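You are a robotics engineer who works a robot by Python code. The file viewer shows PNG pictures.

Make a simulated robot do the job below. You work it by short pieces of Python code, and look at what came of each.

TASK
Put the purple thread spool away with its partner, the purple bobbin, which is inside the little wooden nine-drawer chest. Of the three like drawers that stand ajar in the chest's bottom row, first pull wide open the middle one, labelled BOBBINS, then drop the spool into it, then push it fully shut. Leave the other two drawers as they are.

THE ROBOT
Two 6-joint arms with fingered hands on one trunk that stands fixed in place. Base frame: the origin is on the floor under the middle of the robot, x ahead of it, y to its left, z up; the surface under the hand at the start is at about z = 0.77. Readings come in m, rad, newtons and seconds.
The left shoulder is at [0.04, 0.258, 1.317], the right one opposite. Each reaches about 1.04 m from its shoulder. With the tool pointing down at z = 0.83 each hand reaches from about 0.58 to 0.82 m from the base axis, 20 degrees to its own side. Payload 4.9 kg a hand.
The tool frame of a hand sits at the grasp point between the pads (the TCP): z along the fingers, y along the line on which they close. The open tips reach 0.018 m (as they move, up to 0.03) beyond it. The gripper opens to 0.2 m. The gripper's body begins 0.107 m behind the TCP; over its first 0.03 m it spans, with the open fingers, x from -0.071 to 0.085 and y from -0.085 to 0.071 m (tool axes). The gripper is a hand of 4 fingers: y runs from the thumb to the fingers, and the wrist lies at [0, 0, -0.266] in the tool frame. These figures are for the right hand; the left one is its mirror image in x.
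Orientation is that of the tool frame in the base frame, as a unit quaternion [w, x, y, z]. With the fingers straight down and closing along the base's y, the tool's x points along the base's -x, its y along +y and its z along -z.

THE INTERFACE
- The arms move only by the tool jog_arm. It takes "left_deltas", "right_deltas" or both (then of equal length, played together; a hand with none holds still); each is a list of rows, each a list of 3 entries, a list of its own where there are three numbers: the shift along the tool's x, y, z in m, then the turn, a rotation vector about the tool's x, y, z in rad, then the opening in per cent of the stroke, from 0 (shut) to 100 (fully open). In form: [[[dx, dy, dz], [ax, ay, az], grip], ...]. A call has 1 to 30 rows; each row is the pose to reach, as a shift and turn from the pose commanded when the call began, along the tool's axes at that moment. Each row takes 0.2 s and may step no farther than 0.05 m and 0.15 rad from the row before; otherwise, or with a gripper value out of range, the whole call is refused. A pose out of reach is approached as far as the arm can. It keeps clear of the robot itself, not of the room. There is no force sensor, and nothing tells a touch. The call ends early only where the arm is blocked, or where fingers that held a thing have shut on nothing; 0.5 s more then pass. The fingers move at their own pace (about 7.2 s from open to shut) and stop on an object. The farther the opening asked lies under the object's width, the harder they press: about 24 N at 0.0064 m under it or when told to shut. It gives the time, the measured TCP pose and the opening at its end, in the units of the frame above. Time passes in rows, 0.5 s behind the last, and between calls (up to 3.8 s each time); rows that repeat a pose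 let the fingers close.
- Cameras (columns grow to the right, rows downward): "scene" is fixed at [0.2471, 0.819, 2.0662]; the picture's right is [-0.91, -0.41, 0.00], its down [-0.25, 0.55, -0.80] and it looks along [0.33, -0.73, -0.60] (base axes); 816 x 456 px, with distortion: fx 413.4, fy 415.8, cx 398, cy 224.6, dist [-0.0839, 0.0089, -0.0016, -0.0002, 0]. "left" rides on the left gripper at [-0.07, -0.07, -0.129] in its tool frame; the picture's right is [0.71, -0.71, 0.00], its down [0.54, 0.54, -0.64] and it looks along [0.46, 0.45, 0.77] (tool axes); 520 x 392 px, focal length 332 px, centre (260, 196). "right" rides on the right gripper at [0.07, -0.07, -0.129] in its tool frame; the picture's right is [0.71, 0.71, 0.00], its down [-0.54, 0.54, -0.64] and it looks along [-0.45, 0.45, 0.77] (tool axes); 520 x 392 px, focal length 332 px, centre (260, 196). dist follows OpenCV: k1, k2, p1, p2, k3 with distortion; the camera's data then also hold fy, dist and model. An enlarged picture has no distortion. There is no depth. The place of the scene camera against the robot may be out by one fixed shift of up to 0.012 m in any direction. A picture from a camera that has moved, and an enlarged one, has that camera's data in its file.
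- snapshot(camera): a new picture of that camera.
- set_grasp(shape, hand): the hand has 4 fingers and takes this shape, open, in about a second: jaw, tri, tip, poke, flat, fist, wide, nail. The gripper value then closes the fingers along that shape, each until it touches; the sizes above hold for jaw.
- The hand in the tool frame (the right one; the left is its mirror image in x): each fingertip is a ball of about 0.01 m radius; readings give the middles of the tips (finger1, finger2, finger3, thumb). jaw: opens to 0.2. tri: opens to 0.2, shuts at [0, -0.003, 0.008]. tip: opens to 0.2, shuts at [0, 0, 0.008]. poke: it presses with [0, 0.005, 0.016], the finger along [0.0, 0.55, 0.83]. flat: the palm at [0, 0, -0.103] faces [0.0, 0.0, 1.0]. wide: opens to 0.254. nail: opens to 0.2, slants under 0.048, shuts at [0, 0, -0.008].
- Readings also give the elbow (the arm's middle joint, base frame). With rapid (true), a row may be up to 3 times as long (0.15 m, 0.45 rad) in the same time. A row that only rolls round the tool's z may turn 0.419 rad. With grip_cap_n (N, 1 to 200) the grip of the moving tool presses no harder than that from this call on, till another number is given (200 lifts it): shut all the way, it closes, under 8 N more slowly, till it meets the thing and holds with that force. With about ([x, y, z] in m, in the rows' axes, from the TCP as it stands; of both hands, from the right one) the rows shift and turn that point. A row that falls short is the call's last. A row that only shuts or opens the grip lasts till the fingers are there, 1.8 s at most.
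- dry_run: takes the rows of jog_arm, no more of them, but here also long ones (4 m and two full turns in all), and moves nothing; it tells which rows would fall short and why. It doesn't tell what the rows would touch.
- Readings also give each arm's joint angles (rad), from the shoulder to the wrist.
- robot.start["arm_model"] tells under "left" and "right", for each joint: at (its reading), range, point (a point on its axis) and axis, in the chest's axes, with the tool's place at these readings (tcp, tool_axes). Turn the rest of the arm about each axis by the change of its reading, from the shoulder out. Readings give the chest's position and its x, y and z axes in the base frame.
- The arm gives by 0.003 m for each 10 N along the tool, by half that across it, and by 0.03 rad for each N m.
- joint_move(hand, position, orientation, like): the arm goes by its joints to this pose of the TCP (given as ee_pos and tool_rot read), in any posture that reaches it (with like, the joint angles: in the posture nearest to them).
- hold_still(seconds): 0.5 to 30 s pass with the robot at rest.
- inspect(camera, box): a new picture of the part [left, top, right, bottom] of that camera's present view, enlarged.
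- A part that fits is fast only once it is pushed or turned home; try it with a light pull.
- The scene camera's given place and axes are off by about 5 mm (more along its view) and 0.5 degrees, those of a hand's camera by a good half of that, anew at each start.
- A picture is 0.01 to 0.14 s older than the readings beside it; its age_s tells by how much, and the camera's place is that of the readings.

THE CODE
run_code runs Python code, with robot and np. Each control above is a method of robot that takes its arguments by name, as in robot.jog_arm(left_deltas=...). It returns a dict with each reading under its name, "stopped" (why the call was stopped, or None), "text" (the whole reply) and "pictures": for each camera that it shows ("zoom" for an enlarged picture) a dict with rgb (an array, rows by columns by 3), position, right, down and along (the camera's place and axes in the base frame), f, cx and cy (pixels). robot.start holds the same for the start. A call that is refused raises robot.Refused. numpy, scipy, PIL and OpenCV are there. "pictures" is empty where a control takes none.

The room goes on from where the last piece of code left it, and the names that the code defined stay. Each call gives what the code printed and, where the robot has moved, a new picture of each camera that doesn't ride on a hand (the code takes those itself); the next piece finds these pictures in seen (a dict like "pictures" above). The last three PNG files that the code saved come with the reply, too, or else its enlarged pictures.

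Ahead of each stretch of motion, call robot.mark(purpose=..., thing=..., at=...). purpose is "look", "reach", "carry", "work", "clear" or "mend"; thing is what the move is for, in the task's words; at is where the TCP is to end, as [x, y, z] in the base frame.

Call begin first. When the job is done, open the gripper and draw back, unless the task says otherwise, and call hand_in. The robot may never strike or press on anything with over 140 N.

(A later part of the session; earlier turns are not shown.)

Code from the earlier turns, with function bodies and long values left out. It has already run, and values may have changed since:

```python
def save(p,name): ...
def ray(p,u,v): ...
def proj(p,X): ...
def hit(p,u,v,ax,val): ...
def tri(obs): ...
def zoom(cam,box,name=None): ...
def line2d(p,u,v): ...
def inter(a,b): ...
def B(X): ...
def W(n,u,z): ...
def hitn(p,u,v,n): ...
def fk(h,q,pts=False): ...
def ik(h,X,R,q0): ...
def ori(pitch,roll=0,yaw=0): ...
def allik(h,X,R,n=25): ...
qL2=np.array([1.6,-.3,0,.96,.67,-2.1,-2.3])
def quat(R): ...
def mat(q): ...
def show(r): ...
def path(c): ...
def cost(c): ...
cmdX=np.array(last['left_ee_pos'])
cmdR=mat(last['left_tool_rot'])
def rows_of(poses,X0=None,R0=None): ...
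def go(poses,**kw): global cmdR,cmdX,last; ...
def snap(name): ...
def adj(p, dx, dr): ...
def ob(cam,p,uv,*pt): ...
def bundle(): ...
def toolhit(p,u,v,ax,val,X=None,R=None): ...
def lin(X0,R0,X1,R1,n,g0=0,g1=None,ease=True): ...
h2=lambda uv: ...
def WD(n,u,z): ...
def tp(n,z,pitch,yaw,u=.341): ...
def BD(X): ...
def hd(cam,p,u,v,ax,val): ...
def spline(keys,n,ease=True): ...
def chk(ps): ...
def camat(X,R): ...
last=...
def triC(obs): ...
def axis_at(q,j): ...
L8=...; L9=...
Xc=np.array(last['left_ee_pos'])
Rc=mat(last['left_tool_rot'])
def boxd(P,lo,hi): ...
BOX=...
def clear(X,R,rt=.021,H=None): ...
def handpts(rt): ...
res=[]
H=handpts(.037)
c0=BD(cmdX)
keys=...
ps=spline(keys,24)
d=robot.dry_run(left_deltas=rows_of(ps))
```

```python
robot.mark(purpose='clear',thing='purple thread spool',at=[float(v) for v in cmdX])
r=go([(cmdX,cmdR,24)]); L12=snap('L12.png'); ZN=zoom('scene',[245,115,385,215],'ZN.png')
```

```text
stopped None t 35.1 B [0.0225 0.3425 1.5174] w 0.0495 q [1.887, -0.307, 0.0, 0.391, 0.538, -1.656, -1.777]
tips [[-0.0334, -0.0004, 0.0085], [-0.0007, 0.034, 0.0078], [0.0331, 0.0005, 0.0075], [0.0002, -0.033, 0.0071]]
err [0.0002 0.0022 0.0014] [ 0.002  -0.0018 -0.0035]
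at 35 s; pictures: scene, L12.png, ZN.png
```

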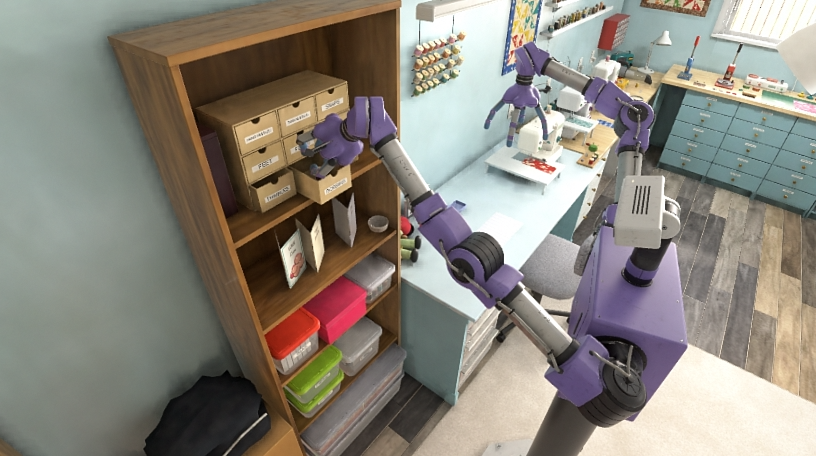

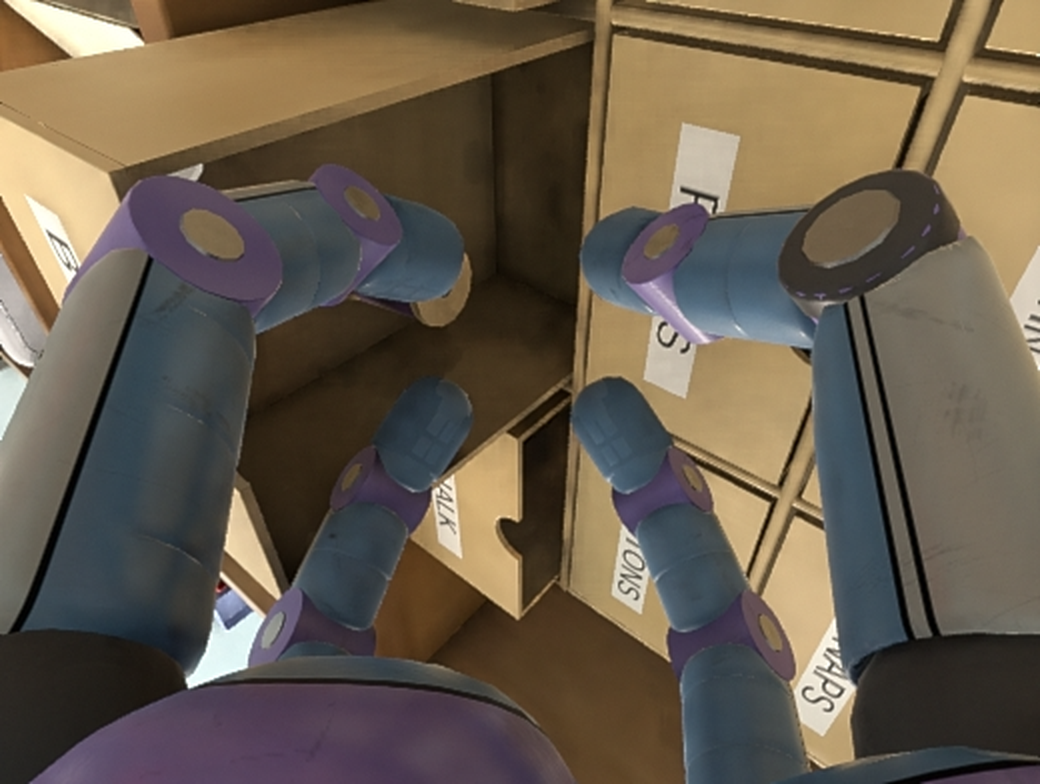

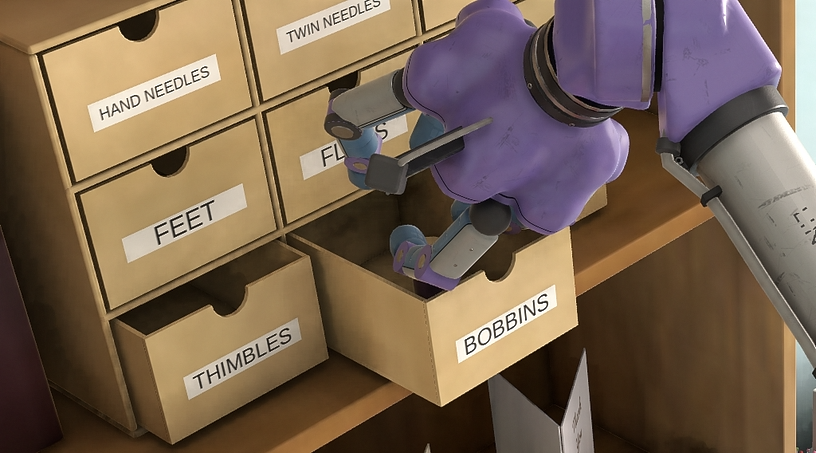

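```python
c0=BD(cmdX)
keys=[[*c0,39.7,-45,-1,24],[-.005,.341,1.533,38.5,-45,-2,14],[-.05,.343,1.531,34,-45,-4,8],[-.08,.345,1.50,29,-45,-5,8],[-.083,.345,1.467,26,-45,-5,8],[-.072,.343,1.453,25,-45,-4.5,8]]
pa=spline(keys,11); chk(pa)
Hh=handpts(.019); Hh=Hh[~((Hh[:,0]==0)&(Hh[:,1]==0)&(Hh[:,2]>0))]
H2=handpts(.034)
print([clear(p[0],p[1],H=(H2 if i<4 else Hh))[0] for i,p in enumerate(pa)])
L13=snap('L13.png')
```

```text
[0.017 0.34  1.522] [ 1.86 -0.31  0.46  0.55 -1.71 -1.75] 0.0 wr [-0.19  0.34  1.69] el [0.37 0.14 1.45] 21
[0.007 0.341 1.529] [ 1.82 -0.31  0.56  0.58 -1.79 -1.72] 0.0 wr [-0.2   0.34  1.7 ] el [0.38 0.14 1.44] 17
[-0.008  0.341  1.533] [ 1.75 -0.32  0.72  0.62 -1.89 -1.69] 0.0 wr [-0.22  0.35  1.7 ] el [0.38 0.14 1.41] 13
[-0.027  0.342  1.533] [ 1.65 -0.33  0.92  0.65 -2.   -1.66] 0.0 wr [-0.24  0.35  1.69] el [0.39 0.14 1.38] 10
[-0.048  0.343  1.531] [ 1.56 -0.34  1.1   0.68 -2.07 -1.65] 0.0 wr [-0.27  0.35  1.68] el [0.39 0.13 1.34] 8
[-0.066  0.344  1.522] [ 1.46 -0.36  1.26  0.68 -2.12 -1.65] 0.0 wr [-0.29  0.36  1.66] el [0.39 0.13 1.31] 8
[-0.079  0.345  1.503] [ 1.35 -0.38  1.41  0.65 -2.12 -1.69] 0.0 wr [-0.31  0.36  1.63] el [0.39 0.12 1.27] 8
[-0.082  0.345  1.485] [ 1.28 -0.4   1.49  0.61 -2.09 -1.73] 0.0023 wr [-0.32  0.36  1.61] el [0.38 0.11 1.25] 8
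[-0.083  0.345  1.469] [ 1.22 -0.4   1.53  0.6  -2.05 -1.77] 0.0077 wr [-0.32  0.37  1.59] el [0.37 0.11 1.23] 8
[-0.079  0.344  1.459] [ 1.2  -0.4   1.54  0.59 -2.01 -1.8 ] 0.0109 wr [-0.31  0.37  1.58] el [0.37 0.11 1.22] 8
[-0.072  0.343  1.453] [ 1.19 -0.4   1.53  0.56 -1.97 -1.82] 0.0126 wr [-0.31  0.37  1.57] el [0.37 0.11 1.22] 8
left hand would fall short: row 9, 10, 11 (row 9: the arm would meet the robot's body; short by 0.019 m and 0.035 rad; no clear posture reaches the last pose from here; it does with the tool turned by [-0.14, -0.157, -0.175] rad about the base axes)
left fingertips at the last pose, as now bent (base frame): [[0.786, 0.026, 1.428], [0.771, -0.019, 1.428], [0.79, -0.026, 1.472], [0.804, 0.02, 1.472]]
[('front', 0.009), ('front', 0.014), ('front', 0.016), ('front', 0.01), ('front', 0.018), ('front', 0.02), ('front', 0.023), ('front', 0.016), ('front', 0.017), ('front', 0.013), ('front', 0.006)]
at 35 s; pictures: scene, L13.png
```

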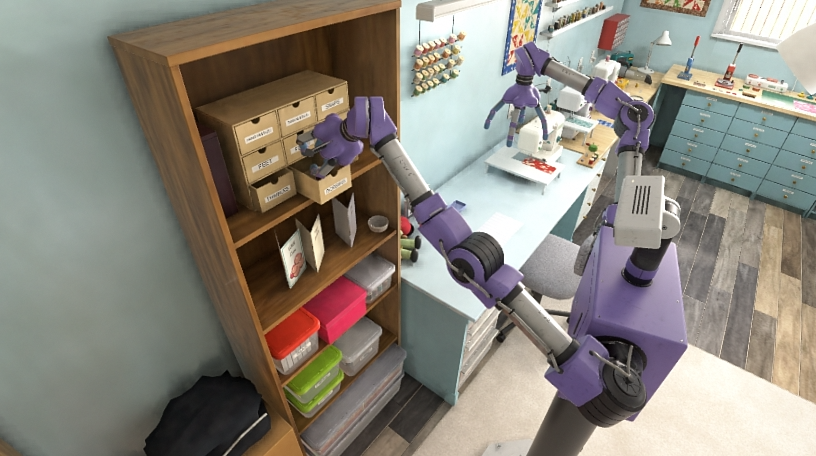

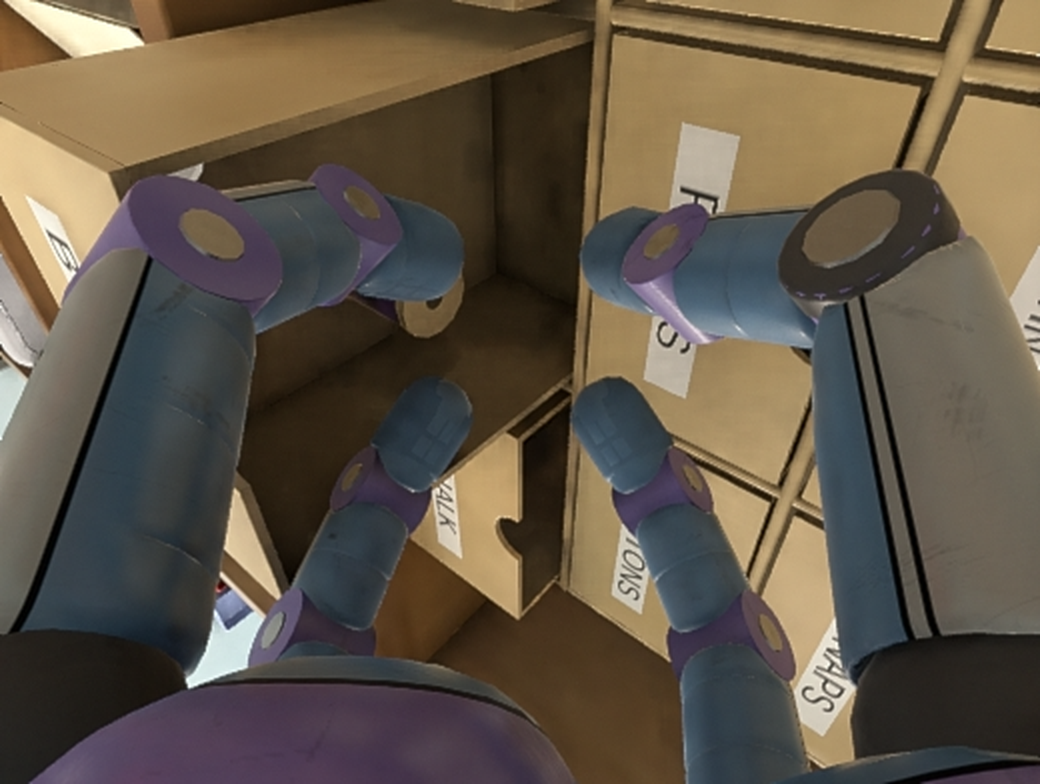

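```python
keys=[[*c0,39.7,-45,-1,24],[-.005,.342,1.534,39,-45,-2,14],[-.05,.347,1.534,37,-45,-6,8],[-.08,.352,1.50,34.5,-45,-10,8],[-.083,.353,1.466,33,-45,-12,8],[-.074,.352,1.451,33,-45,-12,8]]
pa=spline(keys,11)
TIPS=np.array([[-.018,0,.008],[0,.018,.008],[.018,0,.008],[0,-.018,.008]])
Nd=WD(1,0,0)-WD(0,0,0)
def pushpose(nface):
    s=np.clip((nface+.04)/.11,0,1); R=ori(33-6*s,-45,-12+9*s)
    lead=((R@TIPS.T).T@Nd).max()+.01
    return (WD(nface-lead,.352-.002*s,1.451-.002*s),R,8)
faces=[-.041,-.032,-.021,-.009,.003,.015,.027,.039,.05,.06,.068,.075,.080,.084,.0865]
pb=[pushpose(n) for n in faces]
chk(pa+pb)
print([clear(p[0],p[1],H=(H2 if i<4 else Hh))[0] for i,p in enumerate(pa)])
B0=BOX; BOX={k:v for k,v in B0.items() if k not in('front','lw','rw','fl')}
print([clear(p[0],p[1],H=Hh) for p in pb[-8:]])
```

```text
[0.017 0.34  1.522] [ 1.86 -0.31  0.45  0.55 -1.71 -1.75] 0.0 wr [-0.19  0.34  1.69] el [0.37 0.14 1.45] 21
[0.007 0.341 1.53 ] [ 1.83 -0.31  0.55  0.58 -1.78 -1.73] 0.0 wr [-0.2   0.34  1.7 ] el [0.38 0.14 1.44] 17
[-0.008  0.342  1.534] [ 1.76 -0.31  0.69  0.62 -1.89 -1.69] 0.0 wr [-0.21  0.35  1.7 ] el [0.38 0.14 1.42] 13
[-0.028  0.344  1.534] [ 1.68 -0.31  0.87  0.69 -2.01 -1.66] 0.0 wr [-0.24  0.35  1.7 ] el [0.39 0.14 1.39] 10
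[-0.049  0.347  1.534] [ 1.61 -0.31  1.02  0.76 -2.11 -1.64] 0.0 wr [-0.26  0.37  1.69] el [0.39 0.14 1.36] 8
[-0.067  0.35   1.524] [ 1.53 -0.31  1.17  0.82 -2.19 -1.63] 0.0 wr [-0.28  0.38  1.68] el [0.4  0.14 1.33] 8
[-0.079  0.352  1.504] [ 1.44 -0.31  1.3   0.86 -2.23 -1.64] 0.0 wr [-0.29  0.39  1.66] el [0.4  0.14 1.3 ] 8
[-0.082  0.353  1.485] [ 1.37 -0.31  1.37  0.87 -2.22 -1.68] 0.0 wr [-0.3   0.39  1.63] el [0.39 0.14 1.28] 8
[-0.083  0.353  1.469] [ 1.32 -0.32  1.42  0.86 -2.21 -1.71] 0.0 wr [-0.3   0.4   1.61] el [0.39 0.14 1.26] 8
[-0.08   0.353  1.458] [ 1.29 -0.32  1.43  0.84 -2.19 -1.73] 0.0 wr [-0.3  0.4  1.6] el [0.39 0.14 1.25] 8
[-0.074  0.352  1.451] [ 1.28 -0.33  1.42  0.82 -2.16 -1.75] 0.0 wr [-0.29  0.39  1.6 ] el [0.39 0.14 1.25] 8
[-0.067  0.352  1.451] [ 1.29 -0.32  1.4   0.81 -2.13 -1.76] 0.0 wr [-0.29  0.39  1.6 ] el [0.39 0.14 1.25] 8
[-0.058  0.352  1.451] [ 1.3  -0.32  1.37  0.77 -2.08 -1.78] 0.0 wr [-0.28  0.39  1.59] el [0.39 0.14 1.25] 8
[-0.046  0.352  1.451] [ 1.31 -0.33  1.33  0.72 -2.02 -1.81] 0.0 wr [-0.27  0.39  1.59] el [0.39 0.14 1.26] 8
[-0.034  0.351  1.45 ] [ 1.32 -0.33  1.3   0.68 -1.96 -1.83] 0.0 wr [-0.26  0.39  1.59] el [0.39 0.14 1.26] 8
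[-0.022  0.351  1.45 ] [ 1.33 -0.33  1.26  0.63 -1.9  -1.85] 0.0 wr [-0.25  0.38  1.59] el [0.39 0.14 1.26] 8
[-0.01   0.351  1.45 ] [ 1.34 -0.34  1.21  0.59 -1.84 -1.87] 0.0 wr [-0.24  0.38  1.58] el [0.39 0.13 1.27] 8
[0.003 0.351 1.45 ] [ 1.35 -0.34  1.17  0.54 -1.78 -1.88] 0.0 wr [-0.23  0.37  1.58] el [0.39 0.13 1.27] 8
[0.015 0.351 1.45 ] [ 1.37 -0.34  1.12  0.5  -1.72 -1.89] 0.0 wr [-0.22  0.37  1.58] el [0.39 0.13 1.28] 8
[0.026 0.35  1.449] [ 1.39 -0.34  1.07  0.46 -1.66 -1.9 ] 0.0 wr [-0.21  0.37  1.57] el [0.39 0.13 1.28] 8
[0.036 0.35  1.449] [ 1.4  -0.34  1.03  0.43 -1.61 -1.9 ] 0.0 wr [-0.2   0.36  1.57] el [0.39 0.13 1.29] 8
[0.045 0.35  1.449] [ 1.42 -0.34  0.99  0.4  -1.57 -1.91] 0.0 wr [-0.19  0.36  1.57] el [0.39 0.13 1.3 ] 8
[0.052 0.35  1.449] [ 1.44 -0.34  0.95  0.39 -1.53 -1.91] 0.0 wr [-0.18  0.36  1.57] el [0.39 0.13 1.3 ] 8
[0.057 0.35  1.449] [ 1.45 -0.34  0.91  0.39 -1.51 -1.92] 0.0 wr [-0.18  0.36  1.57] el [0.39 0.13 1.31] 8
[0.061 0.35  1.449] [ 1.46 -0.34  0.89  0.38 -1.49 -1.92] 0.0 wr [-0.18  0.36  1.57] el [0.39 0.14 1.31] 8
[0.063 0.35  1.449] [ 1.47 -0.33  0.87  0.38 -1.48 -1.93] 0.0 wr [-0.17  0.36  1.57] el [0.39 0.14 1.31] 8
every row is in reach
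left fingertips at the last pose, as now bent (base frame): [[0.917, -0.002, 1.424], [0.903, -0.047, 1.424], [0.924, -0.054, 1.467], [0.936, -0.008, 1.467]]
[('front', 0.009), ('front', 0.015), ('front', 0.017), ('front', 0.012), ('front', 0.022), ('front', 0.022), ('front', 0.021), ('front', 0.014), ('front', 0.015), ('front', 0.011), ('front', 0.006)]
[[('shelf', 0.016), ('thim', 0.042)], [('shelf', 0.016), ('thim', 0.034)], [('shelf', 0.015), ('thim', 0.028)], [('shelf', 0.014), ('thim', 0.023)], [('shelf', 0.013), ('thim', 0.019)], [('shelf', 0.013), ('thim', 0.017)], [('shelf', 0.011), ('thim', 0.015)], [('shelf', 0.011), ('chest', 0.013)]]
at 35 s; pictures: scene
```

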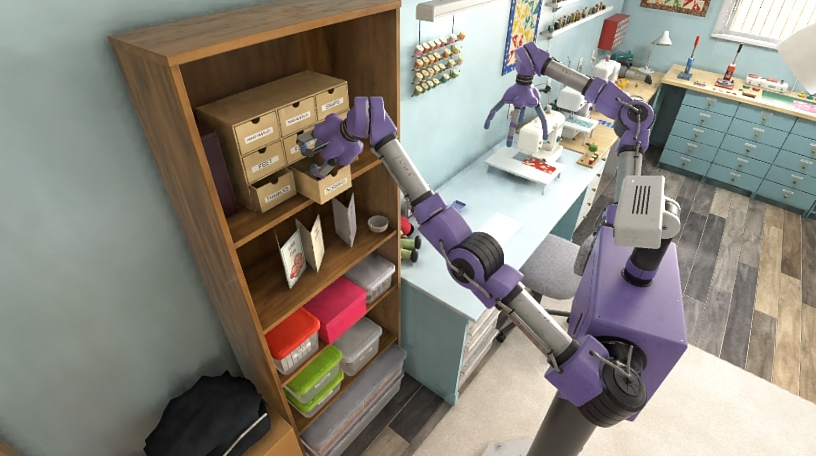

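```python
robot.mark(purpose='reach',thing='BOBBINS drawer',at=[float(v) for v in pa[-1][0]])
r=go(pa,grip_cap_n=200); ZO=zoom('scene',[270,135,360,205],'ZO.png')
if r['stopped'] is None and np.linalg.norm(np.array(r['left_ee_pos'])-pa[-1][0])<.005:
    robot.mark(purpose='work',thing='BOBBINS drawer',at=[float(v) for v in pb[-1][0]])
    r=go(pb); L14=snap('L14.png'); ZP=zoom('scene',[245,115,385,215],'ZP.png')
```

```text
stopped None t 37.9 B [-0.073   0.3547  1.4511] w 0.0175 q [1.285, -0.325, 0.0, 1.419, 0.82, -2.152, -1.752]
tips [[-0.0181, 0.0, 0.0083], [-0.0003, 0.0184, 0.0079], [0.0174, -0.0001, 0.0081], [0.0007, -0.0177, 0.008]]
err [0.0011 0.0006 0.0001] [-0.0008 -0.0001 -0.0001]
stopped None t 41.4 B [0.0613 0.3513 1.4514] w 0.0168 q [1.471, -0.333, 0.0, 0.876, 0.384, -1.487, -1.925]
tips [[-0.0181, 0.0, 0.0083], [-0.0003, 0.0184, 0.0079], [0.0167, 0.0002, 0.0082], [0.0002, -0.0161, 0.0071]]
err [-0.0015  0.0019  0.0024] [-0.0014 -0.002   0.0009]
at 41 s; pictures: scene, ZO.png, L14.png, ZP.png
```

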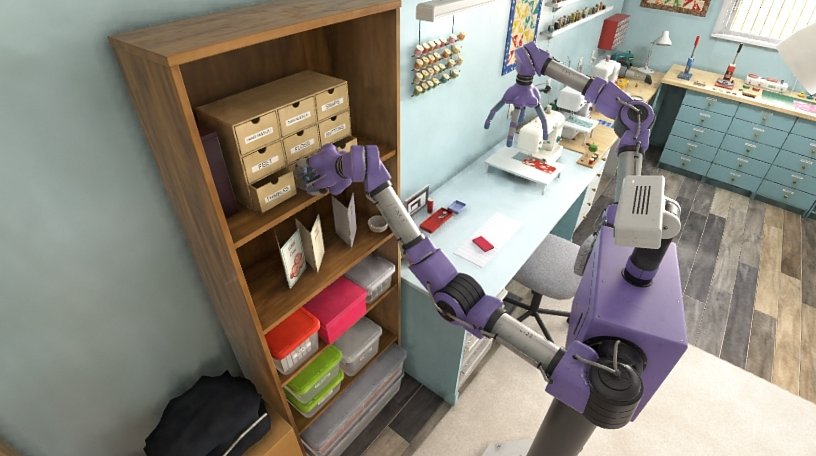

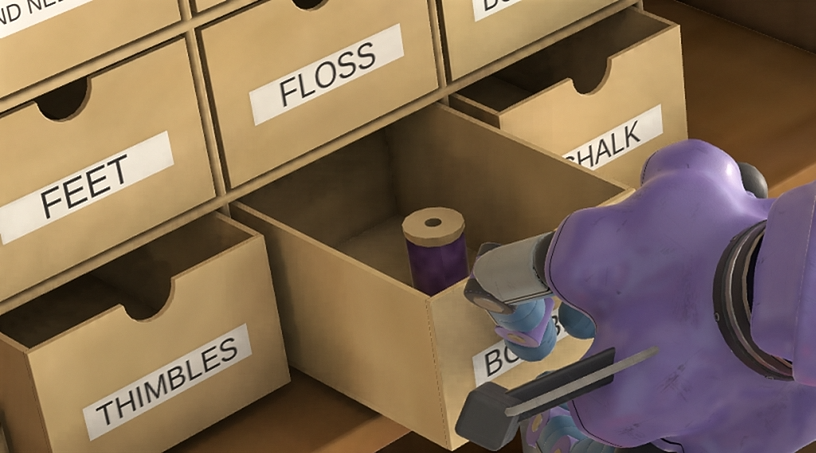

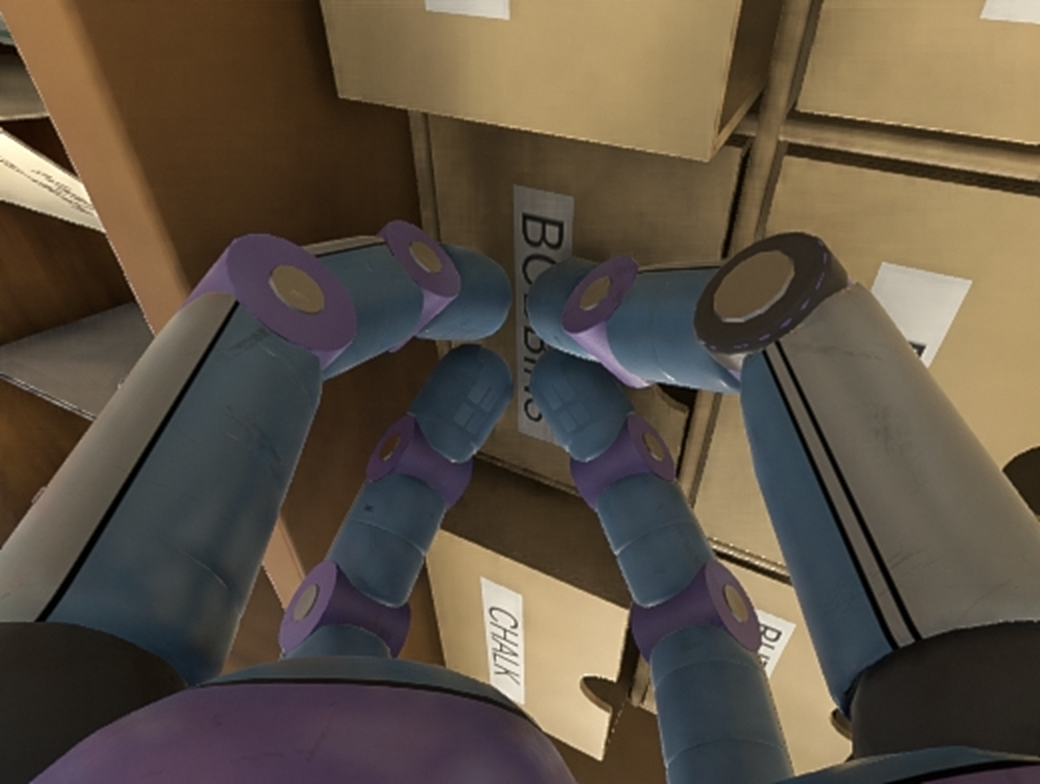

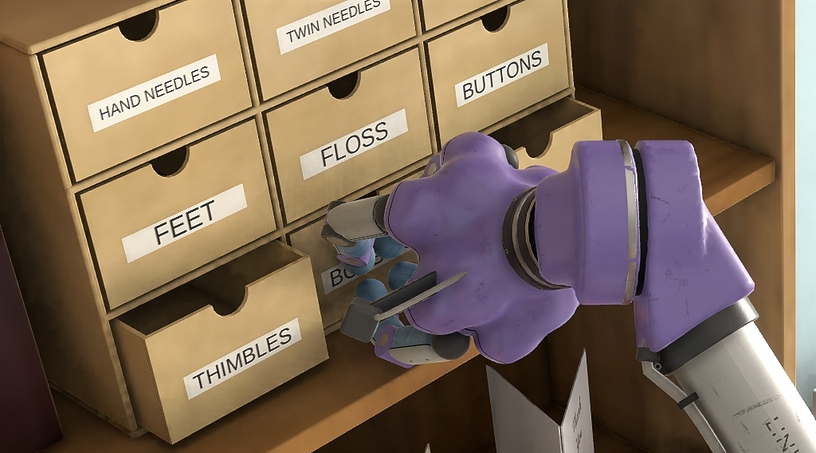

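```python
for nm,uv in dict(b_lo=(513,185),b_hi=(574,196),f_lo=(881,263),f_hi=(971,280)).items(): print(nm,hd('l',L14,*h2(uv),1,.3847))
for nm,uv in dict(b_top=(742,149),f_bot=(784,156),f_up=(1039,195)).items(): print(nm,hd('l',L14,*h2(uv),1,.4023))
ZQ=zoom('left',[330,30,440,120],'ZQ.png'); ZR=zoom('scene',[278,150,312,185],'ZR.png'); ZS=zoom('left',[180,35,290,125],'ZS.png')
```

```text
b_lo [0.0808 0.3847 1.4358]
b_hi [0.0817 0.3847 1.4513]
f_lo [0.0808 0.3847 1.5172]
f_hi [0.0816 0.3847 1.5328]
b_top [0.0801 0.4023 1.4867]
f_bot [0.0801 0.4023 1.4946]
f_up [0.0817 0.4023 1.5362]
at 41 s; pictures: ZQ.png, ZR.png, ZS.png
```

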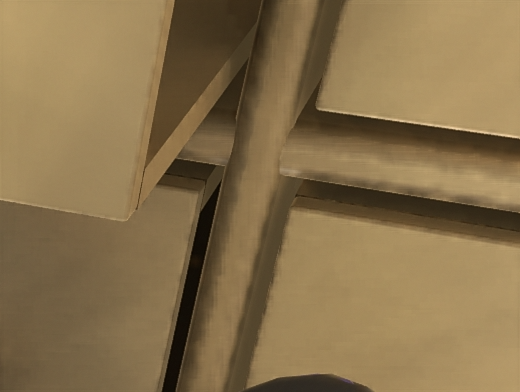

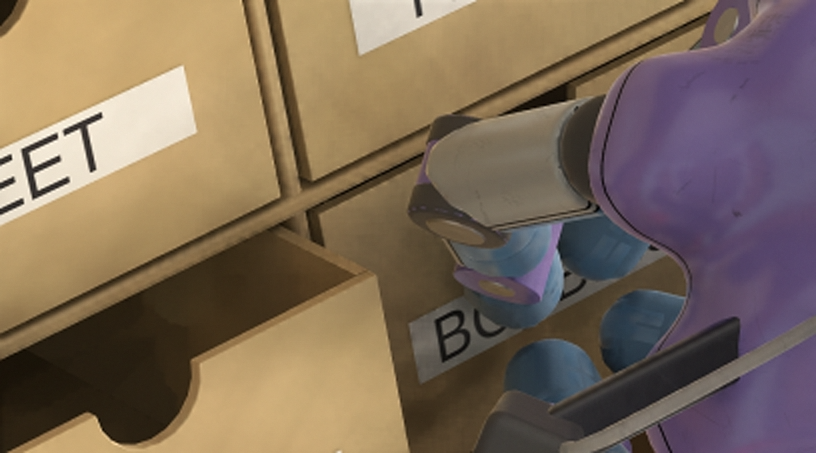

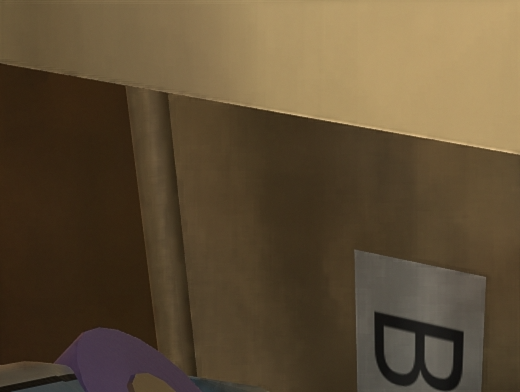

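```python
c0=BD(cmdX)
keys=[[*c0,27,-45,-3,8],[.0,.352,1.459,29,-45,-5,8],[-.06,.375,1.472,31,-45,-8,50],[-.14,.42,1.485,33,-45,-10,100]]
pc=spline(keys,11)
d=robot.dry_run(left_deltas=rows_of(pc)); print(d['text'],[clear(p[0],p[1],rt=.01+p[2]*.001)[0] for p in pc])
if 'every row is in reach' in d['text']:
    robot.mark(purpose='clear',thing='BOBBINS drawer',at=[float(v) for v in pc[-1][0]])
    r=go(pc); L15=snap('L15.png'); ZT=zoom('scene',[245,135,365,215],'ZT.png'); ZU=zoom('scene',[240,190,380,330],'ZU.png')
```

```text
every row is in reach
left fingertips at the last pose, as now bent (base frame): [[0.74, 0.106, 1.47], [0.73, 0.083, 1.47], [0.742, 0.078, 1.491], [0.751, 0.1, 1.491]] [('shelf', 0.015), ('shelf', 0.017), ('shelf', 0.02), ('shelf', 0.025), ('shelf', 0.038), ('shelf', 0.057), ('shelf', 0.078), ('shelf', 0.097), ('shelf', 0.113), ('shelf', 0.126), ('shelf', 0.134)]
stopped None t 44.2 B [-0.1397  0.4223  1.4846] w 0.1796 q [1.3, -0.188, 0.0, 1.597, 1.148, -2.482, -1.499]
tips [[-0.1073, 0.0008, 0.0094], [-0.0006, 0.1042, 0.0089], [0.1052, -0.0004, 0.0082], [0.0001, -0.1052, 0.009]]
err [-0.001  -0.0003 -0.0004] [ 0.0026 -0.0044  0.0023]
at 44 s; pictures: scene, L15.png, ZT.png, ZU.png
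```

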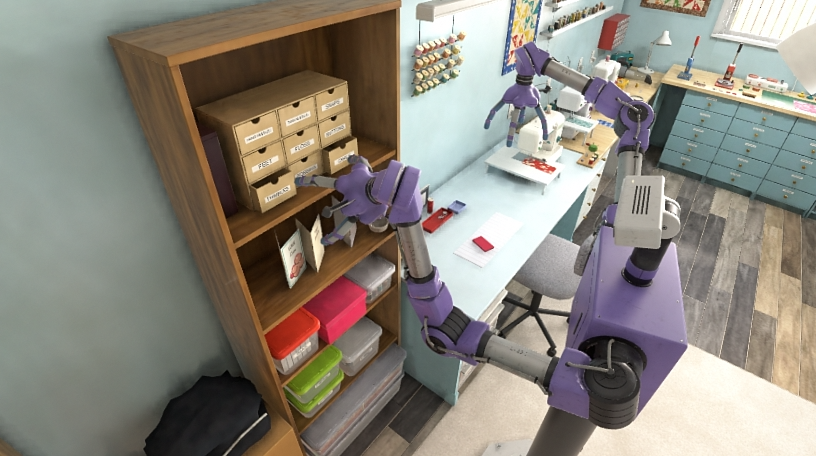

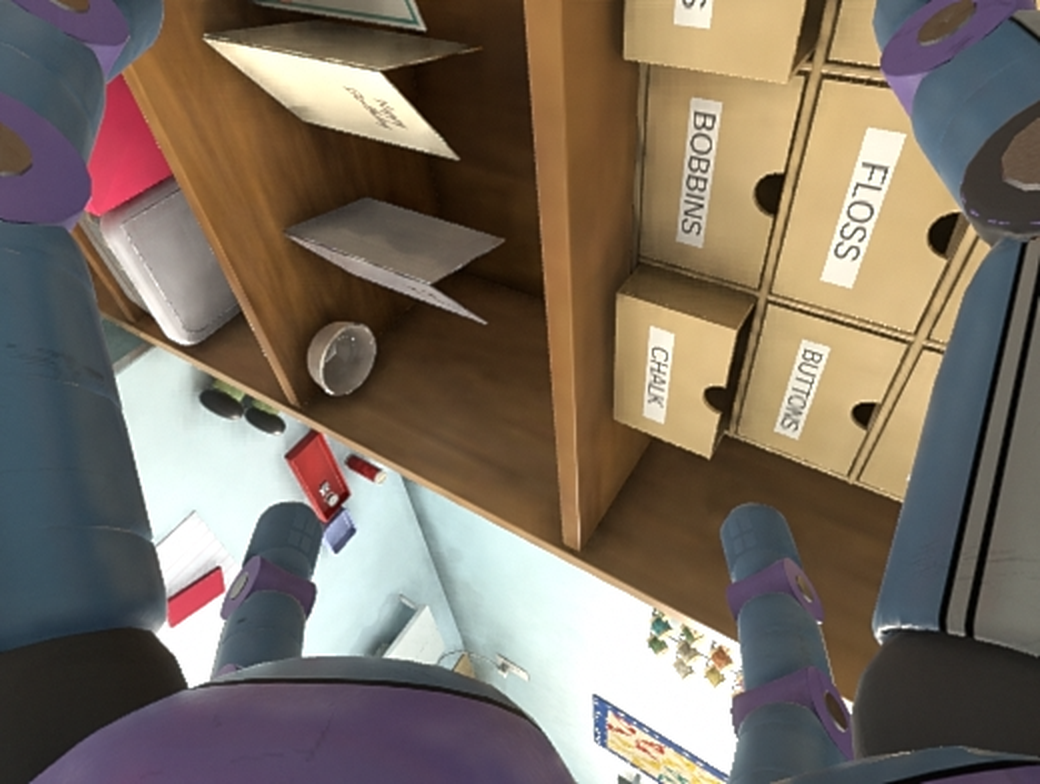

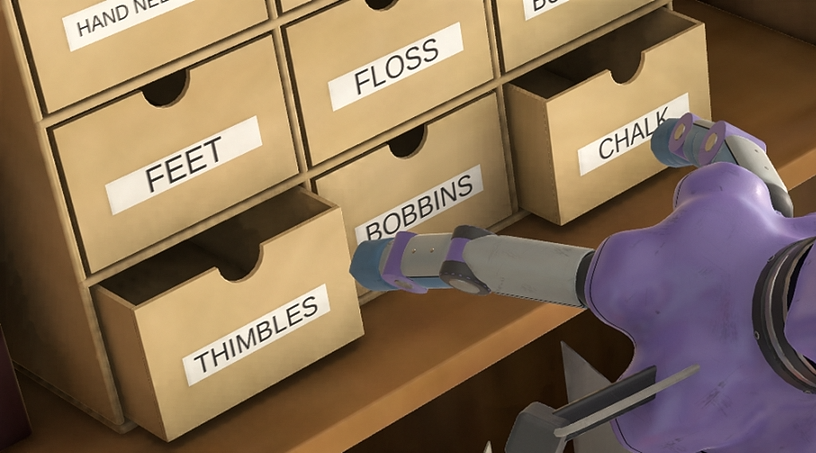

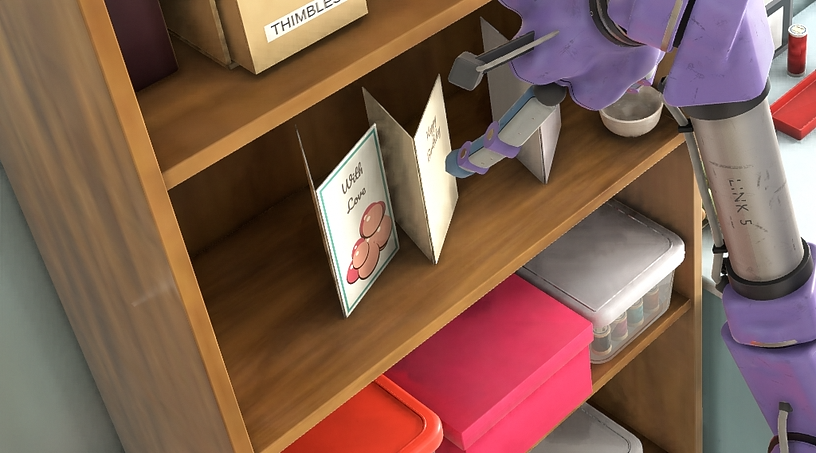

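Request:
hand_in()

```text
Handed in.
```

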